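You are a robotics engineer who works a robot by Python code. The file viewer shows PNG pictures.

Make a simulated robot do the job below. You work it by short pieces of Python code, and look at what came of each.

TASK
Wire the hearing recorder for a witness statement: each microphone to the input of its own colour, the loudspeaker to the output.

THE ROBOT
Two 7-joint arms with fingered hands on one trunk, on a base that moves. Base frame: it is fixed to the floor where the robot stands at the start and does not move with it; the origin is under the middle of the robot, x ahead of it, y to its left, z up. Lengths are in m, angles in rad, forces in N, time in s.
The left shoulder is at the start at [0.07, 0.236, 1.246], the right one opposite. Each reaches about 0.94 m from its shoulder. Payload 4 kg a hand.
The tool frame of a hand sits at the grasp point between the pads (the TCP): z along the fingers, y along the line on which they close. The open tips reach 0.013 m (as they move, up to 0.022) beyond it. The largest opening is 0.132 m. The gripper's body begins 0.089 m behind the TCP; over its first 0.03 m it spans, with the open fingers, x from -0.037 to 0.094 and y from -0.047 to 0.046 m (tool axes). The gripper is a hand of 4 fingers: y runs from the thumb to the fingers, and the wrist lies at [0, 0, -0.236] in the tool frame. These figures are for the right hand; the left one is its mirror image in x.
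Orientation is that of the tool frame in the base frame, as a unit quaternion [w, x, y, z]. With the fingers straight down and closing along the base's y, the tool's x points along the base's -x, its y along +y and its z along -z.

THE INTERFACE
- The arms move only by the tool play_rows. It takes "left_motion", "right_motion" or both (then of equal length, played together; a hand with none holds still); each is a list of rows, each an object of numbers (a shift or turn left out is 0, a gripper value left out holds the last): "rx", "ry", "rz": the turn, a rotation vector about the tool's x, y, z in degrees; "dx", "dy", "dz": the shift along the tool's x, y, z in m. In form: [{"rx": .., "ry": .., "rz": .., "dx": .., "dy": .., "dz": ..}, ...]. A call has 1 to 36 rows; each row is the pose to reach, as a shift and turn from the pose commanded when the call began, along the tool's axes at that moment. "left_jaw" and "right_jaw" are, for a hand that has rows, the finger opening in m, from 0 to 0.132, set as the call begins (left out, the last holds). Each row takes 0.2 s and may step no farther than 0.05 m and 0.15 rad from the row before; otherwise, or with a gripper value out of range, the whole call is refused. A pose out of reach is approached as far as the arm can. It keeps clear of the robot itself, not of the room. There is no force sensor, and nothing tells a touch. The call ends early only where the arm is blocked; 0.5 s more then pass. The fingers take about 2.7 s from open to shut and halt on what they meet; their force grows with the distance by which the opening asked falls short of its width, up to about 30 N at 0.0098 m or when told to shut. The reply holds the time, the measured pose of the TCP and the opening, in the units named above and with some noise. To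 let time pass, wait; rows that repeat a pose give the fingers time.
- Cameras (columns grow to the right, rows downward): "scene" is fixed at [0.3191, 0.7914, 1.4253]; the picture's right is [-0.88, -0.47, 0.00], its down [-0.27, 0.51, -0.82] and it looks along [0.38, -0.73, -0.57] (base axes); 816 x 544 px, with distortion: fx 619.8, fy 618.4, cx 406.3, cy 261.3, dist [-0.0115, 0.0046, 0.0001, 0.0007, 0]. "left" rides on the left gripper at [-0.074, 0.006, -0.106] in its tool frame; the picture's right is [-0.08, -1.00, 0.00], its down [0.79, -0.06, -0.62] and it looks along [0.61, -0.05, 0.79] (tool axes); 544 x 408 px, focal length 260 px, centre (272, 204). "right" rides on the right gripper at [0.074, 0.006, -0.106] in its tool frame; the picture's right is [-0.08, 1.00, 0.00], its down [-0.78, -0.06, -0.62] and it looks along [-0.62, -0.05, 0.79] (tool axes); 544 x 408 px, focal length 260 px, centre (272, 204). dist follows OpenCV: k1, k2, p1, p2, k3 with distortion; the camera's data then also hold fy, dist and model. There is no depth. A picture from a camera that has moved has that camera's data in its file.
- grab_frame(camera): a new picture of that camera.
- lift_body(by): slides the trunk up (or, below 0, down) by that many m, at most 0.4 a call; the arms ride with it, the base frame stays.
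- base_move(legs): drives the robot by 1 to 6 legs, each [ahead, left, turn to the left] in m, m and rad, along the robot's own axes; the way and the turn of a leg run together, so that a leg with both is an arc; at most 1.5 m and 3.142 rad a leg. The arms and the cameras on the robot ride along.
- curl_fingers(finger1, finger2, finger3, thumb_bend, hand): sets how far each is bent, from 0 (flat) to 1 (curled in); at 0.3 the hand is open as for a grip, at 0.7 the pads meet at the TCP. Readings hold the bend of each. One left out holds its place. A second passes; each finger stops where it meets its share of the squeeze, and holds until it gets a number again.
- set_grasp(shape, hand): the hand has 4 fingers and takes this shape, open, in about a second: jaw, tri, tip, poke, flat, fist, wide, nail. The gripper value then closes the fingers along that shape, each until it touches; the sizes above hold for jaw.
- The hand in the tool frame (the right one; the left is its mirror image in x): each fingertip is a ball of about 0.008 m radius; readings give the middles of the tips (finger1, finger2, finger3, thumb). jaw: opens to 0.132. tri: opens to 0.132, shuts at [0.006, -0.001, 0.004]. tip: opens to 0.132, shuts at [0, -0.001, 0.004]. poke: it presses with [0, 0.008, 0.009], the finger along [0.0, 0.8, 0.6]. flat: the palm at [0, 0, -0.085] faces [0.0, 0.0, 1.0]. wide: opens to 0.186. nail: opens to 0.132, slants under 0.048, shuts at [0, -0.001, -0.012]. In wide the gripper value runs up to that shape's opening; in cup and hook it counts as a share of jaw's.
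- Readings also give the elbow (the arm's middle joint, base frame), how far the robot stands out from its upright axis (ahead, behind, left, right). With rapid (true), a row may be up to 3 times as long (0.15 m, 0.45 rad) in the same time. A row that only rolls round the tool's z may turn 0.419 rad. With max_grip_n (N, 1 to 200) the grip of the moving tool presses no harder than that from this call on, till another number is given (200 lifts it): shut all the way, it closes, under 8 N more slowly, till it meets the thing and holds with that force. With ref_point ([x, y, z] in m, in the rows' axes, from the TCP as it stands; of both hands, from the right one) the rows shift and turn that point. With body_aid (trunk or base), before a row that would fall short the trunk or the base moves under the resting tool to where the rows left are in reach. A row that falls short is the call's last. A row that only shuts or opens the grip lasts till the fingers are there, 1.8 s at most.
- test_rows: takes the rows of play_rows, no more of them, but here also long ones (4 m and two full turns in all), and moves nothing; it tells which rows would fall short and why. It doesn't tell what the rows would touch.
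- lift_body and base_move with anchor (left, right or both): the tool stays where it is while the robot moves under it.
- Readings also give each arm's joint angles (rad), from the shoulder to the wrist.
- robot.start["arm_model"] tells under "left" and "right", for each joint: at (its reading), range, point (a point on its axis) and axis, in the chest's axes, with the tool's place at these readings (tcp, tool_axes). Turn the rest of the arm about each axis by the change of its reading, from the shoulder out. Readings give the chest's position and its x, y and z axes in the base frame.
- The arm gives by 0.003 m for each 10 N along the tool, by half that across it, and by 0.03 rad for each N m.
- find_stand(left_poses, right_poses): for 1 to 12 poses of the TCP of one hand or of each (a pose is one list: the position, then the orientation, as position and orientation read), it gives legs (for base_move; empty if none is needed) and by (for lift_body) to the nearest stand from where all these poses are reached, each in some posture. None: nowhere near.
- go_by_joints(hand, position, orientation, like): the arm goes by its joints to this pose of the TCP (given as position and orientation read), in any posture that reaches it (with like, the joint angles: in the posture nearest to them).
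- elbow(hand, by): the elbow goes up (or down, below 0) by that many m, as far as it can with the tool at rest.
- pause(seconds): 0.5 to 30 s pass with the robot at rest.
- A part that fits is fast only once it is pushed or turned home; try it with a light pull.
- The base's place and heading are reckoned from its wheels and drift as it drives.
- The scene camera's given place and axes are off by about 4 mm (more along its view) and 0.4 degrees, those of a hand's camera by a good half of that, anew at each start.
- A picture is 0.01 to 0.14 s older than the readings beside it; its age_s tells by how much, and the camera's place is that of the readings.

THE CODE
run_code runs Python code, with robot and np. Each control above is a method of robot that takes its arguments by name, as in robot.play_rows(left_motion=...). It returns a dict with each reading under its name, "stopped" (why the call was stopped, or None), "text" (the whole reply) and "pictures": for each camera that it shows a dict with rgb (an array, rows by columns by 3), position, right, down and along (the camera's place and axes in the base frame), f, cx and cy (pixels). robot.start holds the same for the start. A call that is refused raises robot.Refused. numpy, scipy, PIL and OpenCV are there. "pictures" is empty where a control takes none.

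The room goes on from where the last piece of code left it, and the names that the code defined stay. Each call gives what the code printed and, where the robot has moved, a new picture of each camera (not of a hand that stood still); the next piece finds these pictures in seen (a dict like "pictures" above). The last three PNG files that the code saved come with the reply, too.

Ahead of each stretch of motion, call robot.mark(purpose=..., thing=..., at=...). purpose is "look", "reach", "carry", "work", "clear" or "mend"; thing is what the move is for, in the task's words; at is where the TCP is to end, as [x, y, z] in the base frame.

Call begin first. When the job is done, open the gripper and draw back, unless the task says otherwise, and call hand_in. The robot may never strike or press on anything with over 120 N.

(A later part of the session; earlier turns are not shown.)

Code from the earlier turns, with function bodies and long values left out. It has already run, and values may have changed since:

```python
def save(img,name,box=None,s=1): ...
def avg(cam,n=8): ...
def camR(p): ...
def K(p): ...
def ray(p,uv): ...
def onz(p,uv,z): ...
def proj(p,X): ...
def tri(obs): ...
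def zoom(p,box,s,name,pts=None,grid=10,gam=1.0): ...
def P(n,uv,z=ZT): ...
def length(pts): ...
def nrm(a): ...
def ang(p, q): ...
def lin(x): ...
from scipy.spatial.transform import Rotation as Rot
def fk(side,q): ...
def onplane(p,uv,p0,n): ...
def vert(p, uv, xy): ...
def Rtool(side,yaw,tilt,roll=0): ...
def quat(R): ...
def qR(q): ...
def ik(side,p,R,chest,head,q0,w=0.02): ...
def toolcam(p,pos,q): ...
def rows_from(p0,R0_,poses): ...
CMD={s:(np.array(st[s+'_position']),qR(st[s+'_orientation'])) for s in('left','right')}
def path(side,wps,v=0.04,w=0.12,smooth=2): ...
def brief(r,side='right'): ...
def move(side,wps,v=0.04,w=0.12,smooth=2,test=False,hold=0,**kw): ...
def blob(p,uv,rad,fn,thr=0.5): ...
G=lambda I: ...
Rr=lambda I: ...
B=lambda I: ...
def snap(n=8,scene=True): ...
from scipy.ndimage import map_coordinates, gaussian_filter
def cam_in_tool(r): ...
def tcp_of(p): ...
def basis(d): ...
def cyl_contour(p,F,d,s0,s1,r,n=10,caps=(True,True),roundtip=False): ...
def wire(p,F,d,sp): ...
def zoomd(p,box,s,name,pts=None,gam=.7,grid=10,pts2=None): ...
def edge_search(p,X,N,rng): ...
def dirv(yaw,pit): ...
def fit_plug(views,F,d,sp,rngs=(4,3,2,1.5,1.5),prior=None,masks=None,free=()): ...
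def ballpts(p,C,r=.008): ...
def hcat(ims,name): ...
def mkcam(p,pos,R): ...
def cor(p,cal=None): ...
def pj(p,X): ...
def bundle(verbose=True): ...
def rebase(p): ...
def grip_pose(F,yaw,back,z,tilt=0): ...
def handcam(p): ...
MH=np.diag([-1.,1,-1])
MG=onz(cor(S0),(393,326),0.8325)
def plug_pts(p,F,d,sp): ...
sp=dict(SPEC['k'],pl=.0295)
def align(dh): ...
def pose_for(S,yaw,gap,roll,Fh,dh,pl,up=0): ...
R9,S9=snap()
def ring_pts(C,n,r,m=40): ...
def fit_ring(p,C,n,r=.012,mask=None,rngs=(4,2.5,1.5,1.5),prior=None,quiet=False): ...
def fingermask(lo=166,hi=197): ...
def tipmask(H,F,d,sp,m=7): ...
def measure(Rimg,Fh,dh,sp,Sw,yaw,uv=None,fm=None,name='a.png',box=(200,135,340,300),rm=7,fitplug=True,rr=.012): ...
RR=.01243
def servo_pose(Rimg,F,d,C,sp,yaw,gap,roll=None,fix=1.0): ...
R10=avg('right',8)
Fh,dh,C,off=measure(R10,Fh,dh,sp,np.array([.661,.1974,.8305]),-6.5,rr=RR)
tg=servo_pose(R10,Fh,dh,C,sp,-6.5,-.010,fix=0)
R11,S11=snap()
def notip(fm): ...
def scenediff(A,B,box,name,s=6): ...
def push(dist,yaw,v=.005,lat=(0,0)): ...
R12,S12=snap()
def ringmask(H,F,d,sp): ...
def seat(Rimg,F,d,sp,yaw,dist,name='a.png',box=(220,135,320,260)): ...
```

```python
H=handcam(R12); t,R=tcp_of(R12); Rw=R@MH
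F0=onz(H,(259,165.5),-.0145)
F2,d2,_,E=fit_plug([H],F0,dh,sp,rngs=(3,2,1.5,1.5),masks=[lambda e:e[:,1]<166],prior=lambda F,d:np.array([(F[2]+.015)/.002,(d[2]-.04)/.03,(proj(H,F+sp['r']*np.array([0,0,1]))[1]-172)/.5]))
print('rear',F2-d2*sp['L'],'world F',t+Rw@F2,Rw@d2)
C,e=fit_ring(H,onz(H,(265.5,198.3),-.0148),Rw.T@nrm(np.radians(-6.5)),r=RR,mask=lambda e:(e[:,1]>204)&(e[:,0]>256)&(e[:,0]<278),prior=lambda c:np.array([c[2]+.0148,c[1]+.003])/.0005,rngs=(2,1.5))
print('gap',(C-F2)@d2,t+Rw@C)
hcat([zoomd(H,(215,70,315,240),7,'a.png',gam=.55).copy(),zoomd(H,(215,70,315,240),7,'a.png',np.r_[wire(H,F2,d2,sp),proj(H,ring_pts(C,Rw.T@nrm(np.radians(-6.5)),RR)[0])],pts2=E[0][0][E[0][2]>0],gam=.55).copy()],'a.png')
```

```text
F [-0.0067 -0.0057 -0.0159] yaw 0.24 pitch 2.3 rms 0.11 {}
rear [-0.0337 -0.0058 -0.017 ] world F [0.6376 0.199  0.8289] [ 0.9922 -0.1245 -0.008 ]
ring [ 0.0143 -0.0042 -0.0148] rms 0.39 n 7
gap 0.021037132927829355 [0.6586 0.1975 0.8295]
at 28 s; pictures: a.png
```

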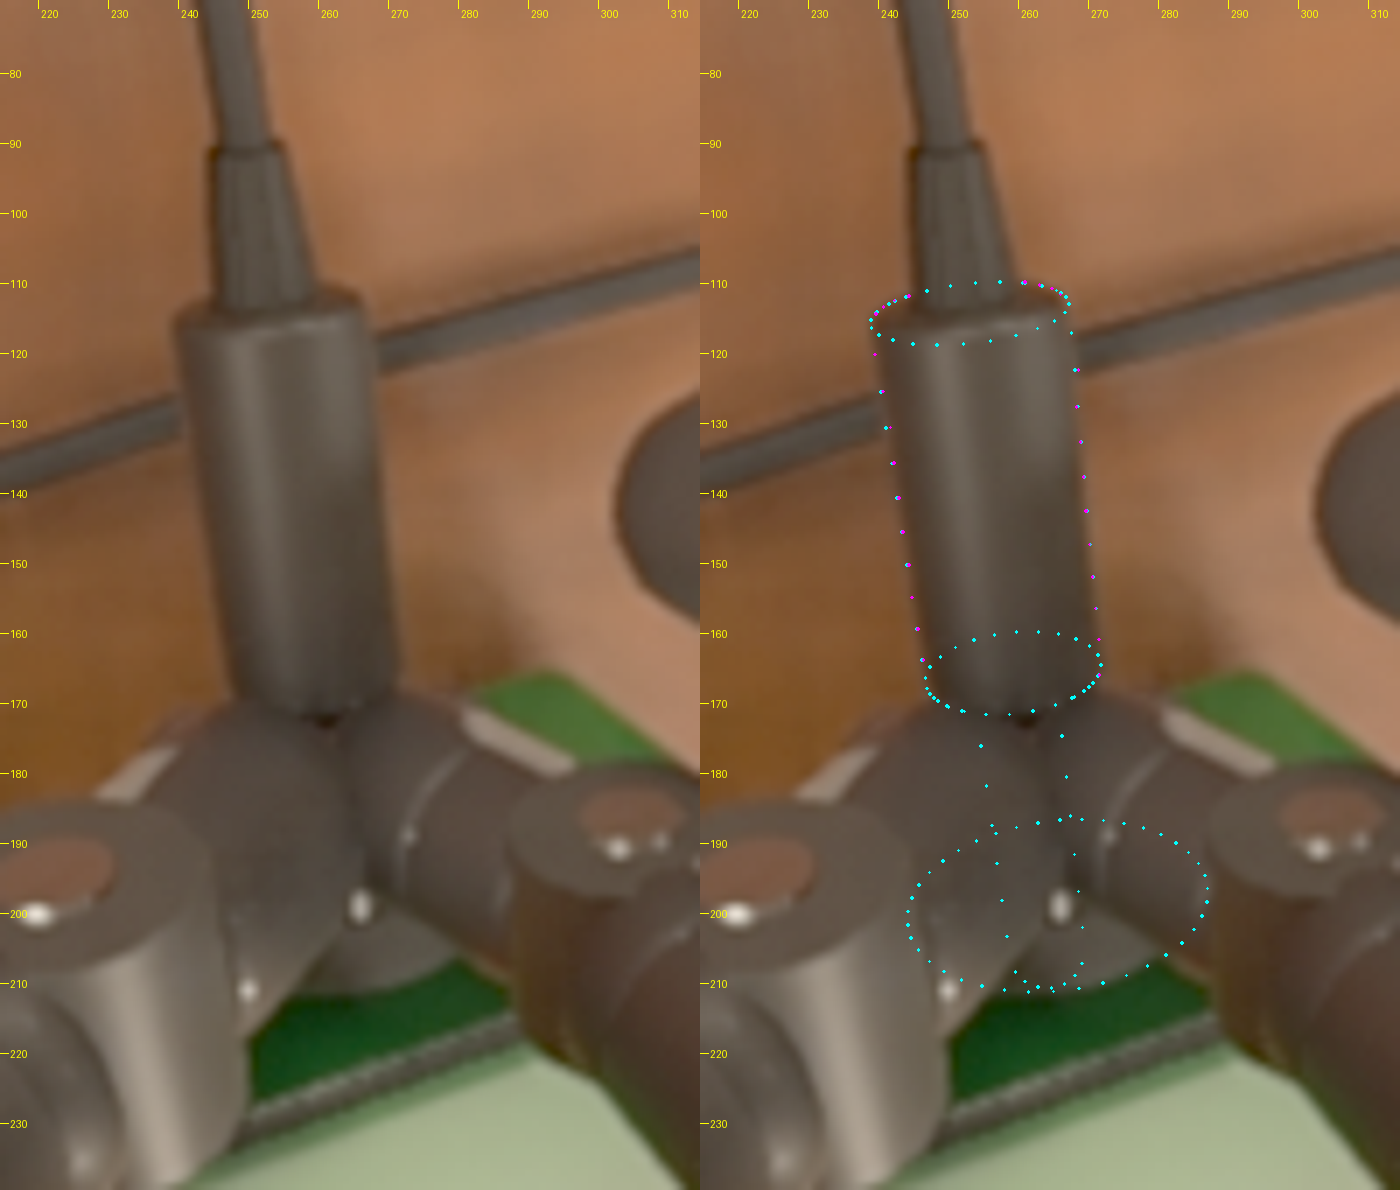

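```python
robot.mark(purpose='mend',thing='black plug, new grip behind the barrel',at=[0.604,0.203,0.836])
r=robot.curl_fingers(finger2=0.61,thumb_bend=0.61,hand='right'); brief(r)
B=F2-d2*(sp['L']+.0075); dlt=Rw@(B-np.array([0,-.001,-.006])); print(B,dlt)
p,Rc=CMD['right']
r=move('right',[(p+dlt*0.5+Rw@np.array([0,-.001,.002]),Rc),(p+dlt,Rc)],v=.012)
R13=avg('right',8); H=handcam(R13)
F0=F2-Rw.T@dlt
F3,d3,_,E=fit_plug([H],F0,d2,sp,rngs=(4,3,2,1.5),masks=[lambda e:e[:,1]<proj(H,F0)[1]+9])
print('boot point',F3-d3*(sp['L']+.0075))
_,_,C,off=measure(R13,F3,d3,sp,np.array([.6596,.1972,.8295]),-6.5,rr=RR,fitplug=False)
```

```text
t 29.2 stopped None pos [0.6449, 0.1977, 0.8443] err [-0.0015  0.0014 -0.0015] rot [0.44 0.1  0.11] w 0.0393 bend [0.6, 0.61, 0.0, 0.6]
  tips [[0.0229, 0.0247, 0.0058], [-0.0002, 0.0221, 0.0057], [-0.0235, 0.1033, -0.0125], [-0.0006, -0.0256, 0.0026]] q [1.447, 0.897, -1.922, 2.328, -0.831, -0.26, 1.379] elbow [0.6097, -0.2081, 1.2116] chest [0.3051, 0.2785, 1.2505]
[-0.0412 -0.0058 -0.0173] [-0.0414  0.0051 -0.0104]
t 30.6 stopped None pos [0.6034, 0.2018, 0.8348] err [-0.0016  0.0003 -0.0006] rot [ 0.21  0.49 -0.03] w 0.0392 bend [0.6, 0.61, 0.0, 0.6]
  tips [[0.0229, 0.0247, 0.0058], [0.0002, 0.0224, 0.0058], [-0.0235, 0.1033, -0.0125], [-0.0006, -0.0256, 0.0026]] q [1.412, 0.885, -1.974, 2.41, -0.805, -0.374, 1.415] elbow [0.6144, -0.2038, 1.198] chest [0.3055, 0.2783, 1.2491]
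F [ 0.037  -0.002  -0.0085] yaw -4.14 pitch -1.67 rms 0.37 {}
boot point [ 0.0026  0.0005 -0.0075]
predicted C [ 0.0559  0.0002 -0.0035]
ring [ 0.0577  0.0008 -0.0029] rms 0.18 n 34
socket-tip (fwd,left,up) mm [-8.25  1.76  8.41]  plug yaw,pitch vs socket [-3.   -6.35] socket world [0.6615 0.1973 0.8302] tip world [0.6695 0.1946 0.8218]
at 31 s; pictures: scene, right, a.png
```

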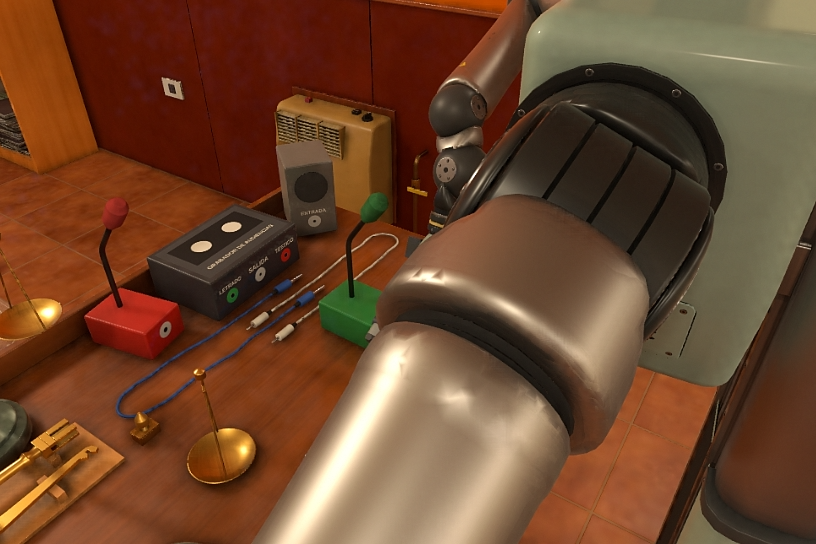

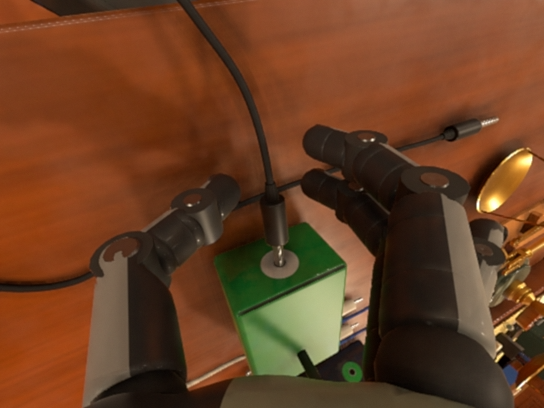

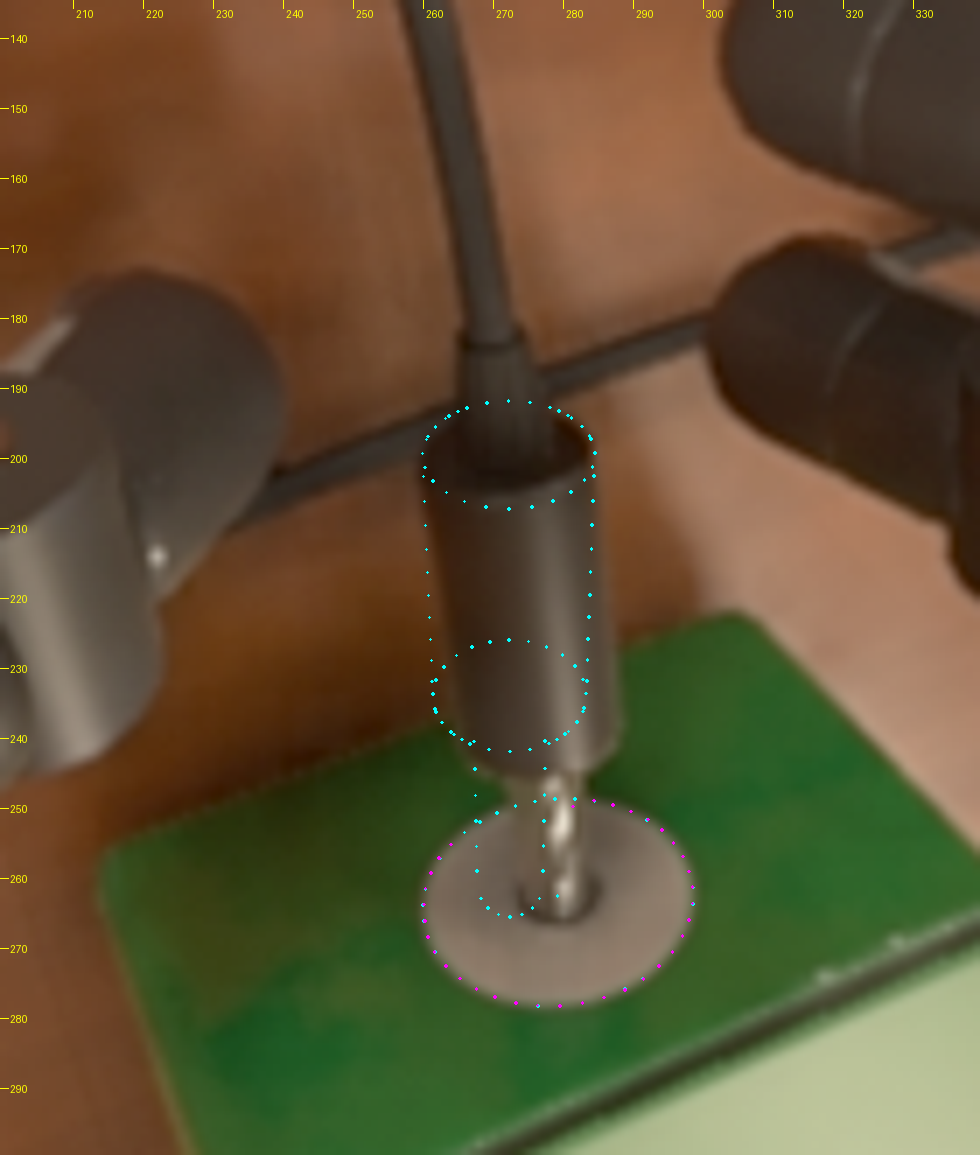

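```python
t,R=tcp_of(R13); Rw=R@MH; n=Rw.T@nrm(np.radians(-6.5))
Fa=onz(H,(276.3,237.7),-.004); Fb=onz(H,(271.8,198.8),-.0055); print(Fa,Fb)
F3,d3,_,E=fit_plug([H],Fa,(Fa-Fb)/np.linalg.norm(Fa-Fb),sp,rngs=(2,1.5,1.5),masks=[lambda e:e[:,1]<247],prior=lambda F,d:np.cross(C-F,d)/.001)
print('boot point',F3-d3*(sp['L']+.0075),'gap',(C-F3)@d3,'world dir',Rw@d3, 'n',n)
zoomd(H,(230,160,330,290),8,'a.png',wire(H,F3,d3,sp),pts2=E[0][0][E[0][2]>0])
```

```text
[ 0.0361  0.0004 -0.004 ] [ 0.0081 -0.0001 -0.0055]
F [ 0.0356  0.0011 -0.0034] yaw 2.82 pitch 3.62 rms 0.25 {}
boot point [ 0.0012 -0.0006 -0.0056] gap 0.022006567428564227 world dir [ 0.9952 -0.0945  0.0241] n [0.9985 0.022  0.0492]
at 31 s; pictures: a.png
```

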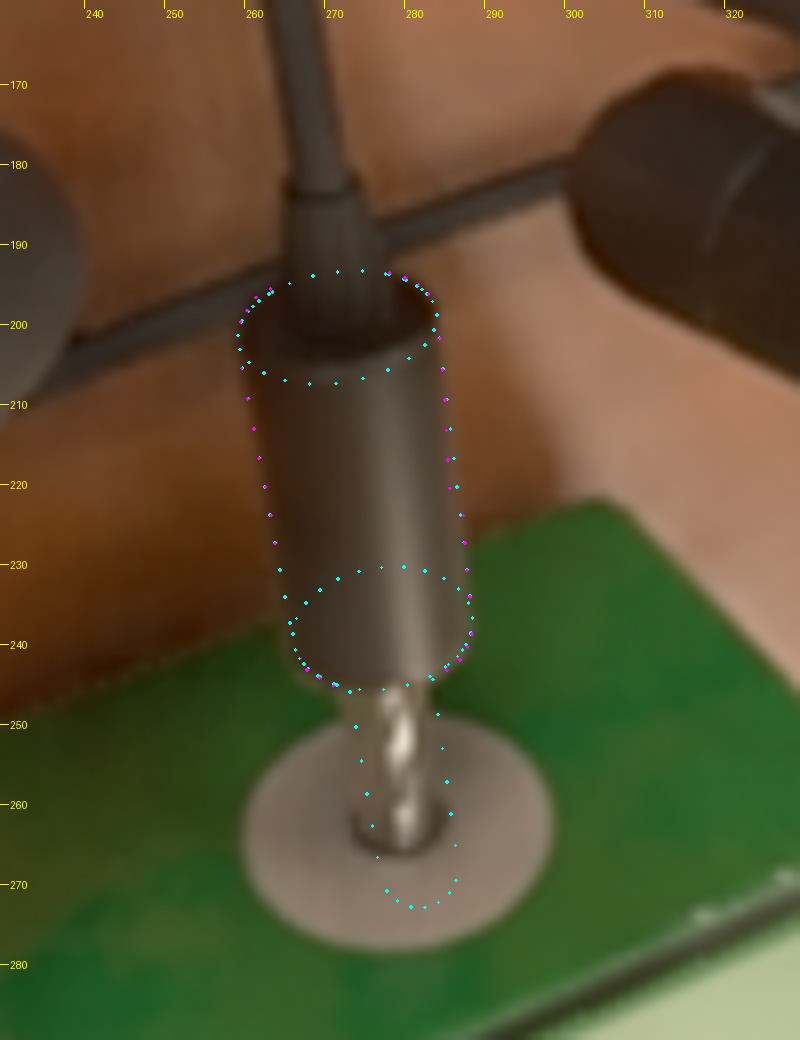

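```python
r=robot.curl_fingers(finger2=0.69,thumb_bend=0.69,hand='right'); brief(r)
R14=avg('right',6)
robot.mark(purpose='work',thing='black plug home in the green microphone',at=[0.628,0.199,0.835])
r=push(.013,-6.5,v=.004)
R15,S15=snap()
hcat([zoomd(handcam(x),(225,140,325,290),6,'a.png',gam=.55).copy() for x in(R14,R15)],'b.png')
_,_,C15,off=measure(R15,F3,d3,sp,np.array([.6615,.1973,.830]),-6.5,rr=RR,fitplug=False,rm=14)
scenediff(S9,S15,(305,185,400,360),'c.png',4)
```

```text
t 31.9 stopped None pos [0.6034, 0.2018, 0.835] err [-0.0016  0.0003 -0.0004] rot [0.22 0.47 0.08] w 0.0277 bend [0.6, 0.69, 0.0, 0.69]
  tips [[0.0229, 0.0247, 0.0058], [-0.0006, 0.0097, 0.0056], [-0.0235, 0.1033, -0.0125], [-0.0001, -0.0112, 0.0041]] q [1.412, 0.885, -1.974, 2.41, -0.805, -0.372, 1.414] elbow [0.6144, -0.2038, 1.198] chest [0.3053, 0.2782, 1.2491]
t 33.4 stopped None pos [0.6135, 0.2004, 0.8356] err [-0.0044  0.0004  0.0002] rot [0.01 0.66 0.36] w 0.0283 bend [0.6, 0.68, 0.0, 0.69]
  tips [[0.0229, 0.0247, 0.0058], [-0.0006, 0.0097, 0.0056], [-0.0235, 0.1033, -0.0125], [-0.0001, -0.0112, 0.0041]] q [1.419, 0.887, -1.963, 2.382, -0.808, -0.337, 1.4] elbow [0.6134, -0.2064, 1.1992] chest [0.3044, 0.2794, 1.2494]
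predicted C [ 0.0495  0.0012 -0.0004]
ring [ 0.048   0.0007 -0.0036] rms 0.05 n 20
socket-tip (fwd,left,up) mm [-17.13  -0.84  -1.56]  plug yaw,pitch vs socket [1.37 1.11] socket world [0.6599 0.1985 0.827 ] tip world [0.677  0.1973 0.8286]
at 33 s; pictures: scene, right, b.png, a.png, c.png
```

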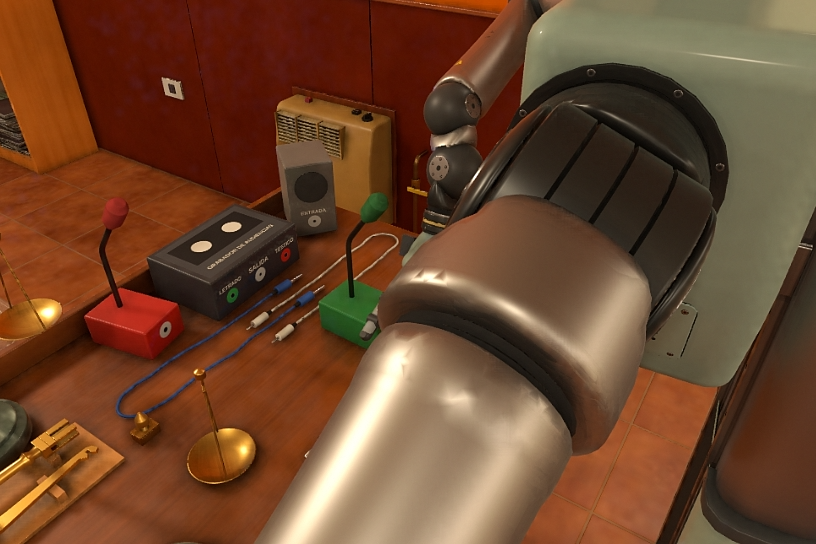

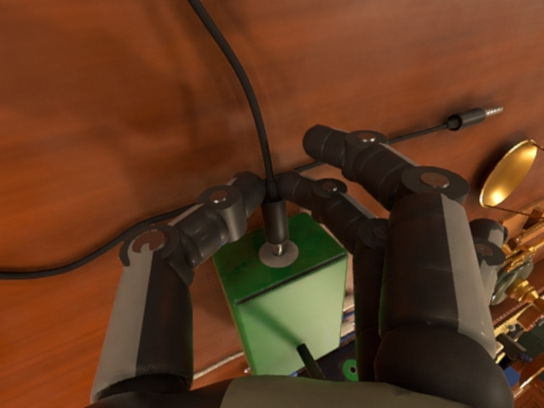

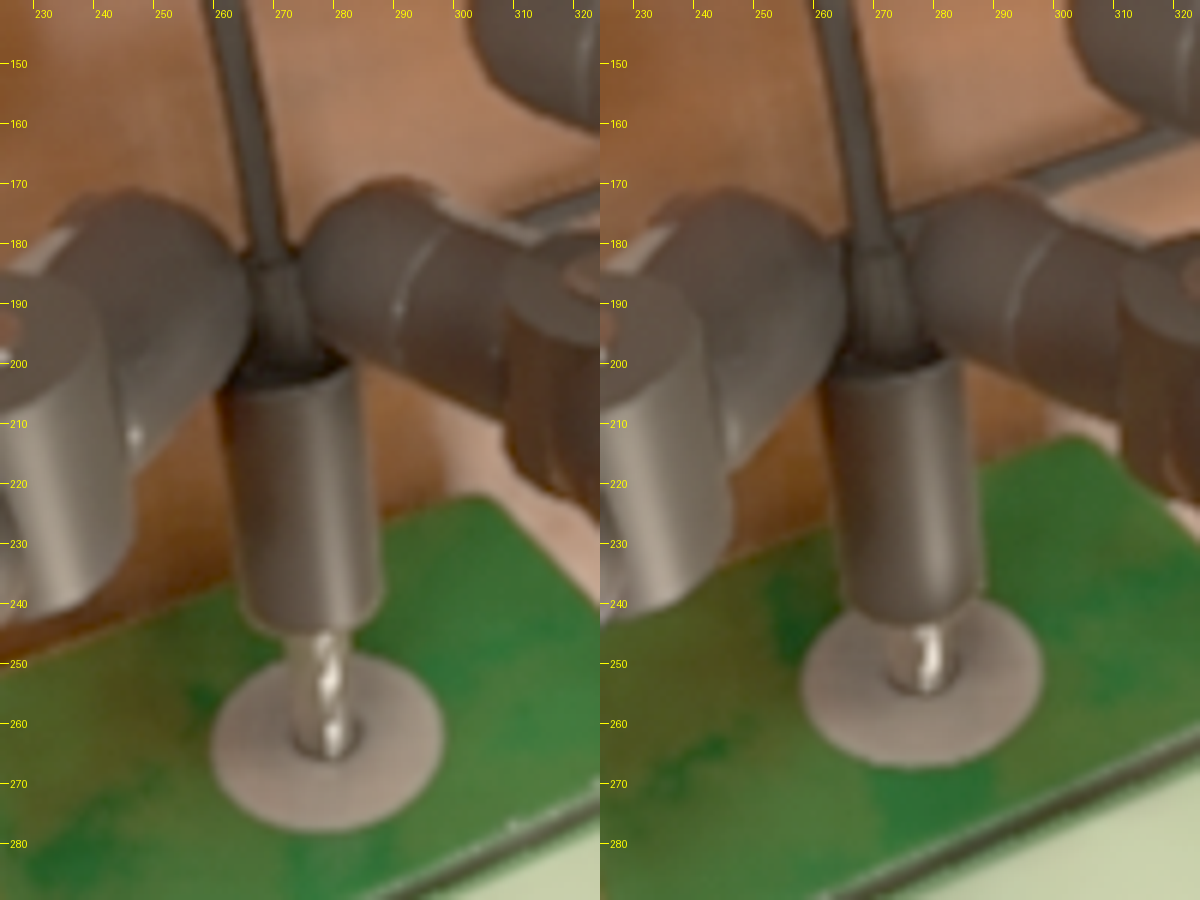

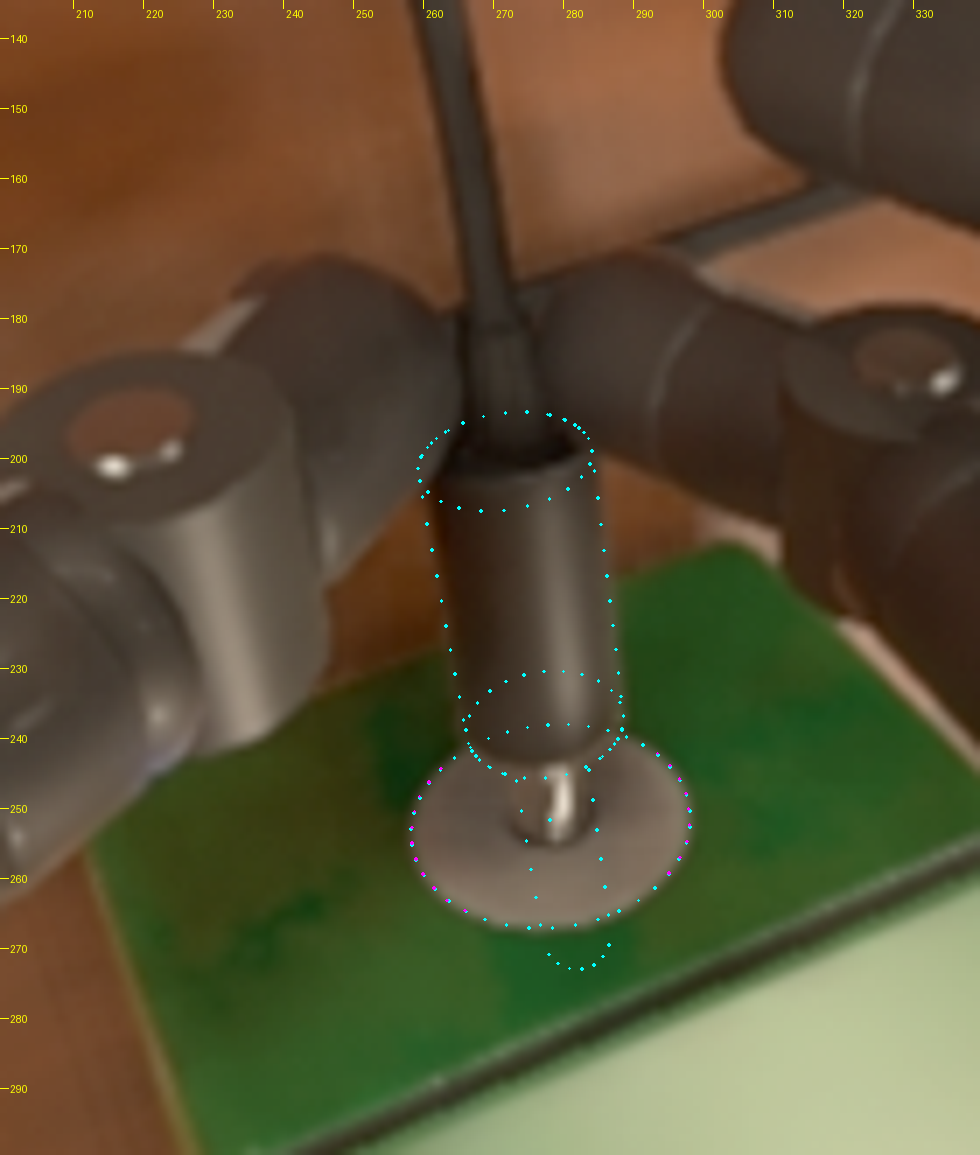

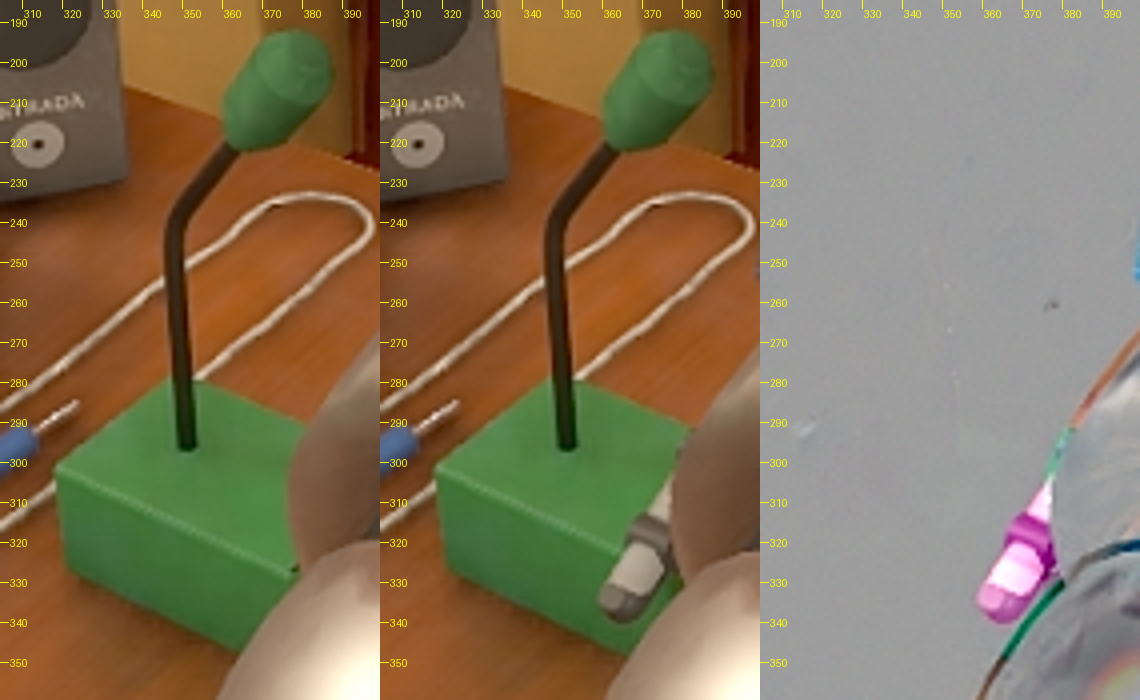

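```python
r=push(.017,-6.5,v=.004)
R16,S16=snap()
H=handcam(R16); t,R=tcp_of(R16); Rw=R@MH; n=Rw.T@nrm(np.radians(-6.5))
C16,e=fit_ring(H,C15-n*.0145,n,r=RR,mask=lambda e:(e[:,1]>236)|((np.abs(e[:,0]-276)>15)&(e[:,1]>222)),rngs=(4,3,2,1.5))
print('moved',(C15-C16)@n,t+Rw@C16)
hcat([zoomd(H,(225,140,325,290),7,'a.png',gam=.55).copy(),zoomd(H,(225,140,325,290),7,'a.png',np.r_[wire(H,C16,n,sp),proj(H,ring_pts(C16,n,RR)[0])],pts2=e,gam=.55).copy()],'a.png')
scenediff(S9,S16,(305,185,400,360),'c.png',4)
```

```text
t 35.1 stopped None pos [0.6302, 0.1979, 0.8346] err [-0.0046 -0.0002 -0.0008] rot [0.12 0.63 0.47] w 0.0273 bend [0.6, 0.66, 0.0, 0.7]
  tips [[0.0229, 0.0247, 0.0058], [-0.0002, 0.0143, 0.0061], [-0.0235, 0.1033, -0.0125], [0.0001, -0.0111, 0.0049]] q [1.426, 0.888, -1.95, 2.339, -0.813, -0.293, 1.375] elbow [0.6107, -0.2058, 1.202] chest [0.3044, 0.2792, 1.2494]
ring [ 0.0314  0.0019 -0.0046] rms 0.05 n 28
moved 0.016608350722100988 [0.6609 0.1974 0.829 ]
at 35 s; pictures: scene, right, a.png, c.png
```

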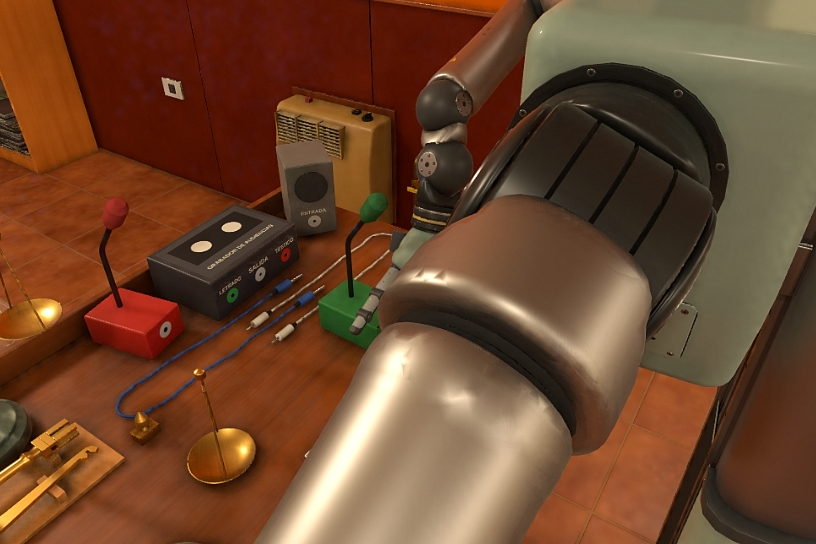

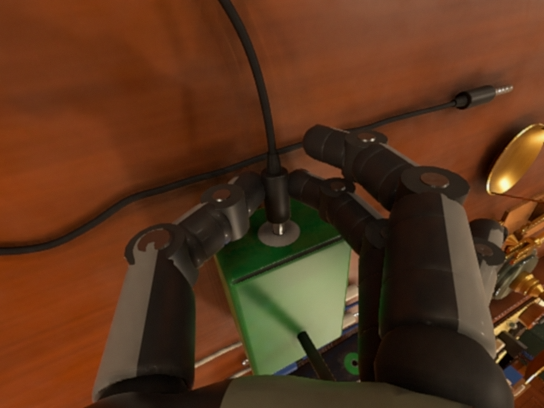

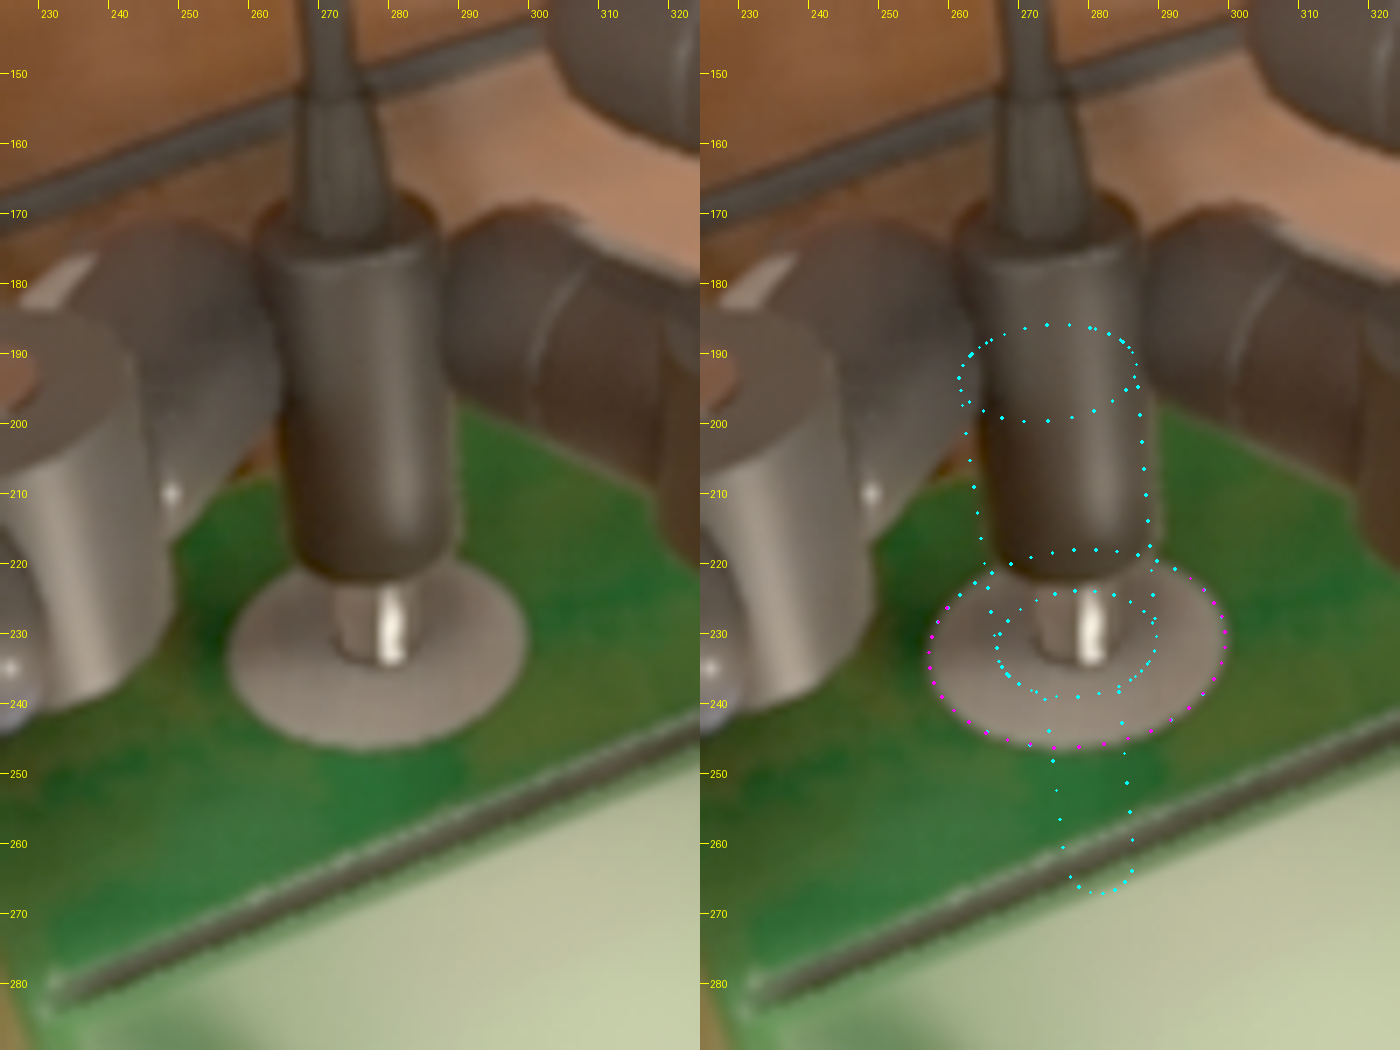

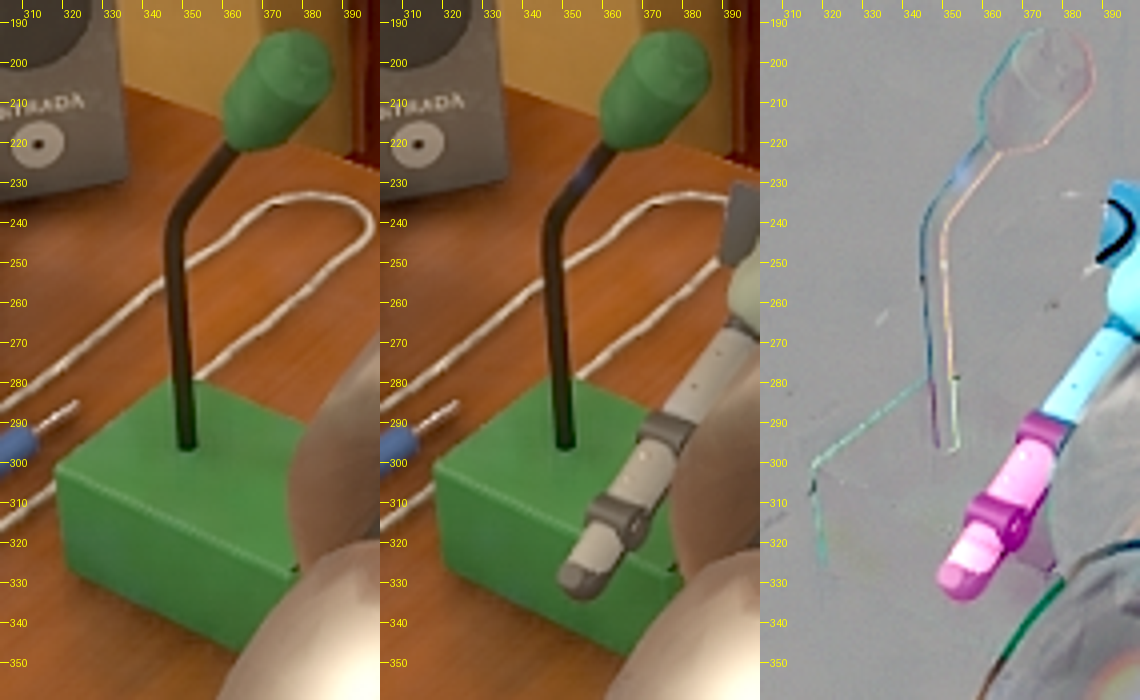

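```python
robot.mark(purpose='mend',thing='black plug, firm grip on the barrel',at=[0.630,0.198,0.835])
r=robot.curl_fingers(finger2=0.8,thumb_bend=0.8,hand='right'); brief(r)
R17,S17=snap()
H=handcam(R17); t,R=tcp_of(R17); Rw=R@MH; n=Rw.T@nrm(np.radians(-6.5))
C17,e=fit_ring(H,C16,n,r=RR,mask=lambda e:(e[:,1]>236)|((np.abs(e[:,0]-278)>15)&(e[:,1]>222)),rngs=(5,4,3,2,1.5))
print('moved',C17-C16,t+Rw@C17)
hcat([zoomd(H,(205,140,345,290),6,'a.png',gam=.55).copy(),zoomd(H,(205,140,345,290),6,'a.png',np.r_[wire(H,C17-n*.013,n,sp),proj(H,ring_pts(C17,n,RR)[0])],pts2=e,gam=.55).copy()],'a.png')
```

```text
t 35.9 stopped None pos [0.6308, 0.1976, 0.833] err [-0.004  -0.0005 -0.0024] rot [-0.1   0.66  0.36] w 0.0236 bend [0.6, 0.64, 0.0, 0.7]
  tips [[0.0229, 0.0247, 0.0058], [0.0, 0.0173, 0.0074], [-0.0235, 0.1033, -0.0125], [0.0006, -0.0074, 0.0011]] q [1.424, 0.887, -1.951, 2.335, -0.812, -0.295, 1.374] elbow [0.6124, -0.2079, 1.2014] chest [0.3049, 0.2793, 1.2493]
ring [ 0.0326  0.0056 -0.0055] rms 0.12 n 23
moved [ 0.0012  0.0037 -0.0009] [0.6628 0.2007 0.828 ]
at 36 s; pictures: scene, right, a.png
```

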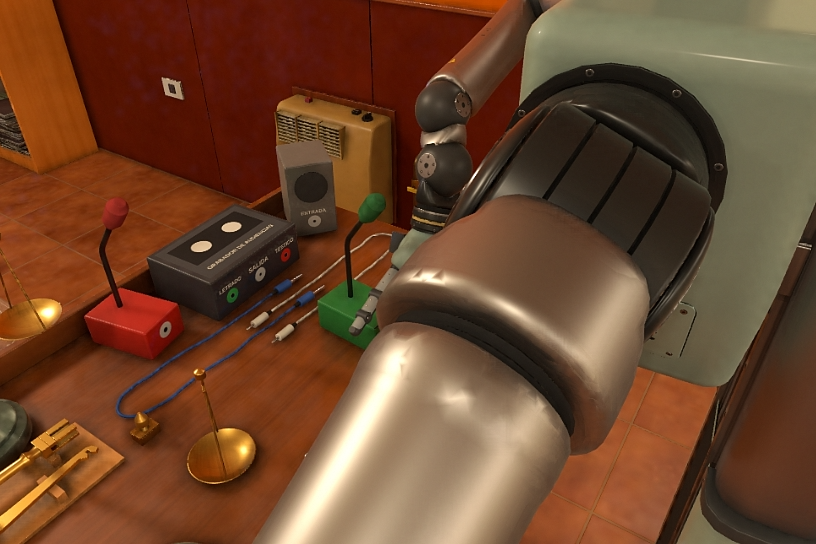

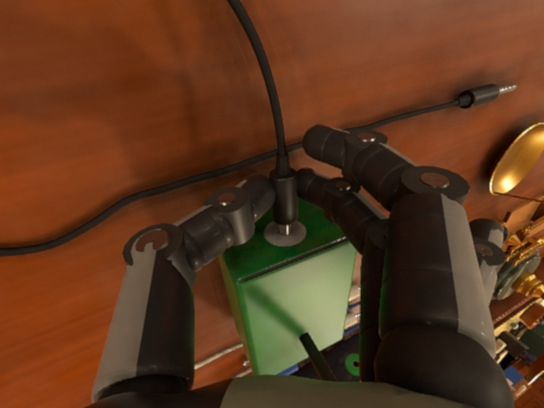

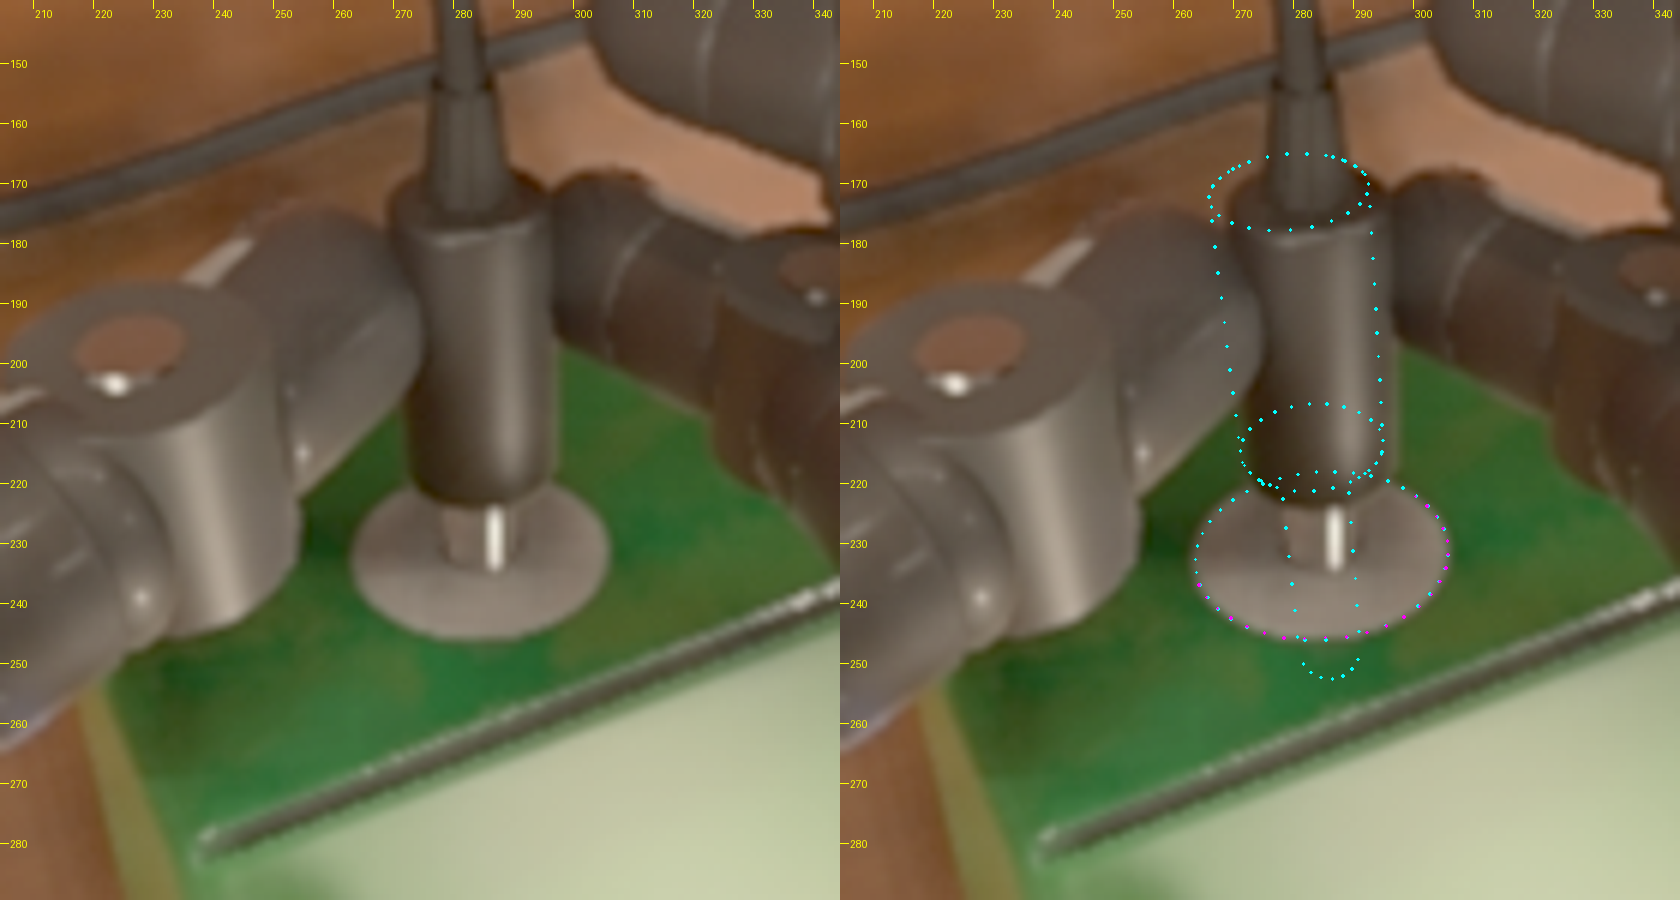

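```python
def groove(Rimg,u0,u1,v0,v1,z=.8505):
    p=cor(Rimg); G_=gaussian_filter(Rimg['rgb'][...,1].astype(float),.6); pts=[]
    for u in range(u0,u1,3):
        vc=v0+(v1-v0)*(u-u0)/(u1-u0); vs=np.arange(vc-4,vc+4,.1); I=map_coordinates(G_,[vs,np.full(len(vs),u)],order=3)
        k=np.argmax(I[8:]-I[:-8]); pts.append(onz(p,(u,vs[k+4]),z))
    pts=np.array(pts); a=np.polyfit(pts[:,1],pts[:,0],1); return -np.degrees(np.arctan(a[0])),np.polyval(a,.1975)
print('R9',groove(R9,242,326,311,271.5)); print('R13',groove(R13,270,340,301,269)); print('R16',groove(R16,236,322,281,244.5)); print('R17',groove(R17,242,340,280,241.5))
F4,d4,_,E=fit_plug([H],C17-n*.011+[0,.001,0],dirv(-.02,.05),sp,rngs=(3,2,1.5,1.5),masks=[lambda e:(e[:,1]<226)&~((e[:,1]>176)&(e[:,1]<203))],prior=lambda F,d:np.cross(C17-F,d)/.001)
dw=Rw@d4; print('gap',(C17-F4)@d4,'plug world yaw/pitch',np.degrees([np.arctan2(dw[1],dw[0]),np.arcsin(dw[2])]),'grip pt',F4-d4*F4[0])
zoomd(H,(235,140,335,260),8,'a.png',wire(H,F4,d4,sp),pts2=E[0][0][E[0][2]>0],gam=.55)
scenediff(S9,S17,(305,185,400,360),'c.png',4)
```

```text
R9 (np.float64(-7.9273393398893095), np.float64(0.6656689159485865))
R13 (np.float64(-8.28993862131695), np.float64(0.6666264936259952))
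R16 (np.float64(-7.206531644434187), np.float64(0.6635323353996799))
R17 (np.float64(-6.483822292675053), np.float64(0.6633977246804273))
F [0.0135 0.0061 0.0014] yaw -0.6 pitch -10.09 rms 0.46 {}
gap 0.019947988567528722 plug world yaw/pitch [ -2.5212 -12.6109] grip pt [0.0002 0.0063 0.0037]
at 36 s; pictures: a.png, c.png
```

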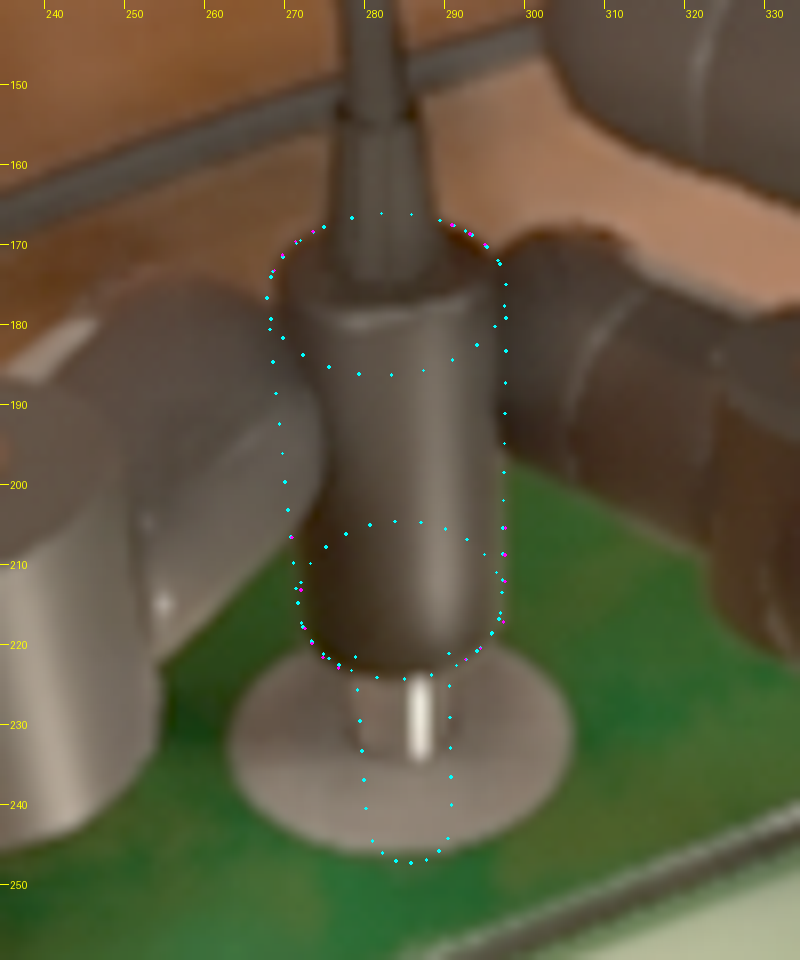

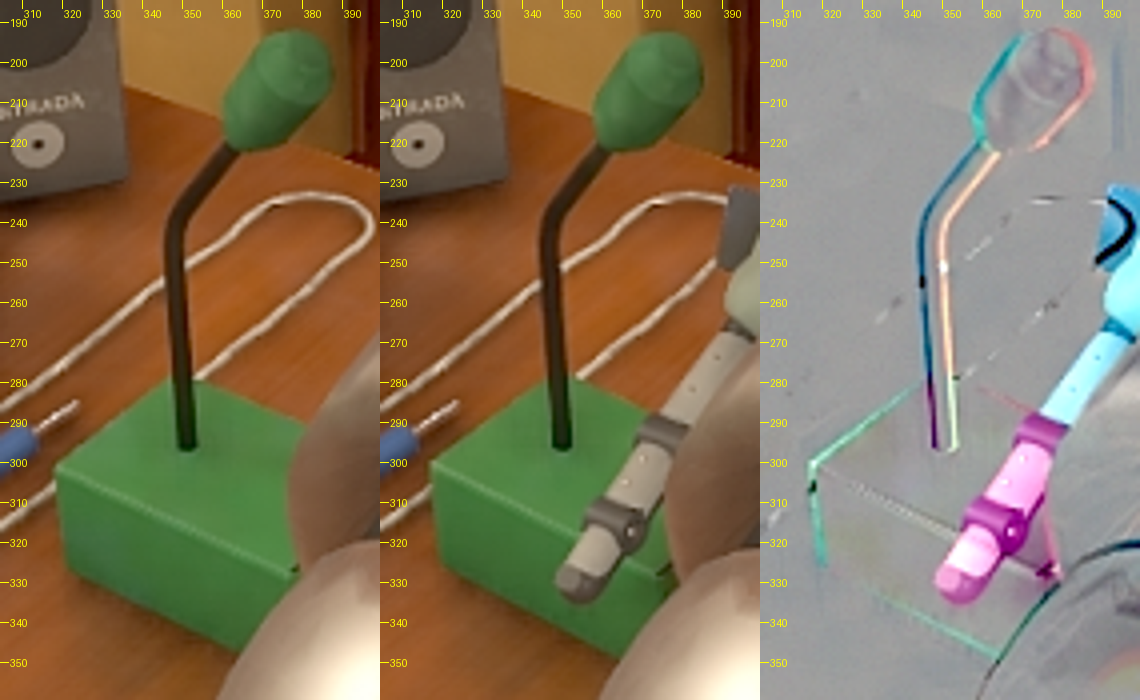

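```python
robot.mark(purpose='work',thing='black plug home in the green microphone',at=[0.643,0.194,0.834])
p,Rc=CMD['right']; side=Rw@np.array([0,-.0025,0]); 
r=move('right',[(p+side,Rc),(p+side+nrm(np.radians(-8))*.006,Rc)],v=.003)
R18,S18=snap()
H=handcam(R18); t,R=tcp_of(R18); Rw=R@MH; n=Rw.T@nrm(np.radians(-8))
C18,e=fit_ring(H,C17-n*.005,n,r=RR,mask=lambda e:(e[:,1]>230)|((np.abs(e[:,0]-284)>15)&(e[:,1]>216)),rngs=(6,4,3,2,1.5))
print('moved',C18-C17,t+Rw@C18)
hcat([zoomd(handcam(x),(225,140,345,270),6,'a.png',gam=.55).copy() for x in(R17,R18)],'a.png')
scenediff(S17,S18,(305,185,400,360),'c.png',4)
```

```text
t 36.9 stopped None pos [0.6334, 0.196, 0.832] err [-0.0071  0.001  -0.0024] rot [0.13 0.85 0.52] w 0.0236 bend [0.6, 0.64, 0.0, 0.7]
  tips [[0.0229, 0.0247, 0.0058], [0.0001, 0.0183, 0.008], [-0.0235, 0.1033, -0.0125], [0.0006, -0.0074, 0.0011]] q [1.424, 0.89, -1.948, 2.323, -0.812, -0.279, 1.361] elbow [0.6136, -0.2077, 1.2041] chest [0.3043, 0.2794, 1.2493]
ring [ 0.0308  0.006  -0.004 ] rms 0.06 n 30
moved [-0.0017  0.0003  0.0014] [0.6639 0.1991 0.828 ]
at 37 s; pictures: scene, a.png, c.png
```

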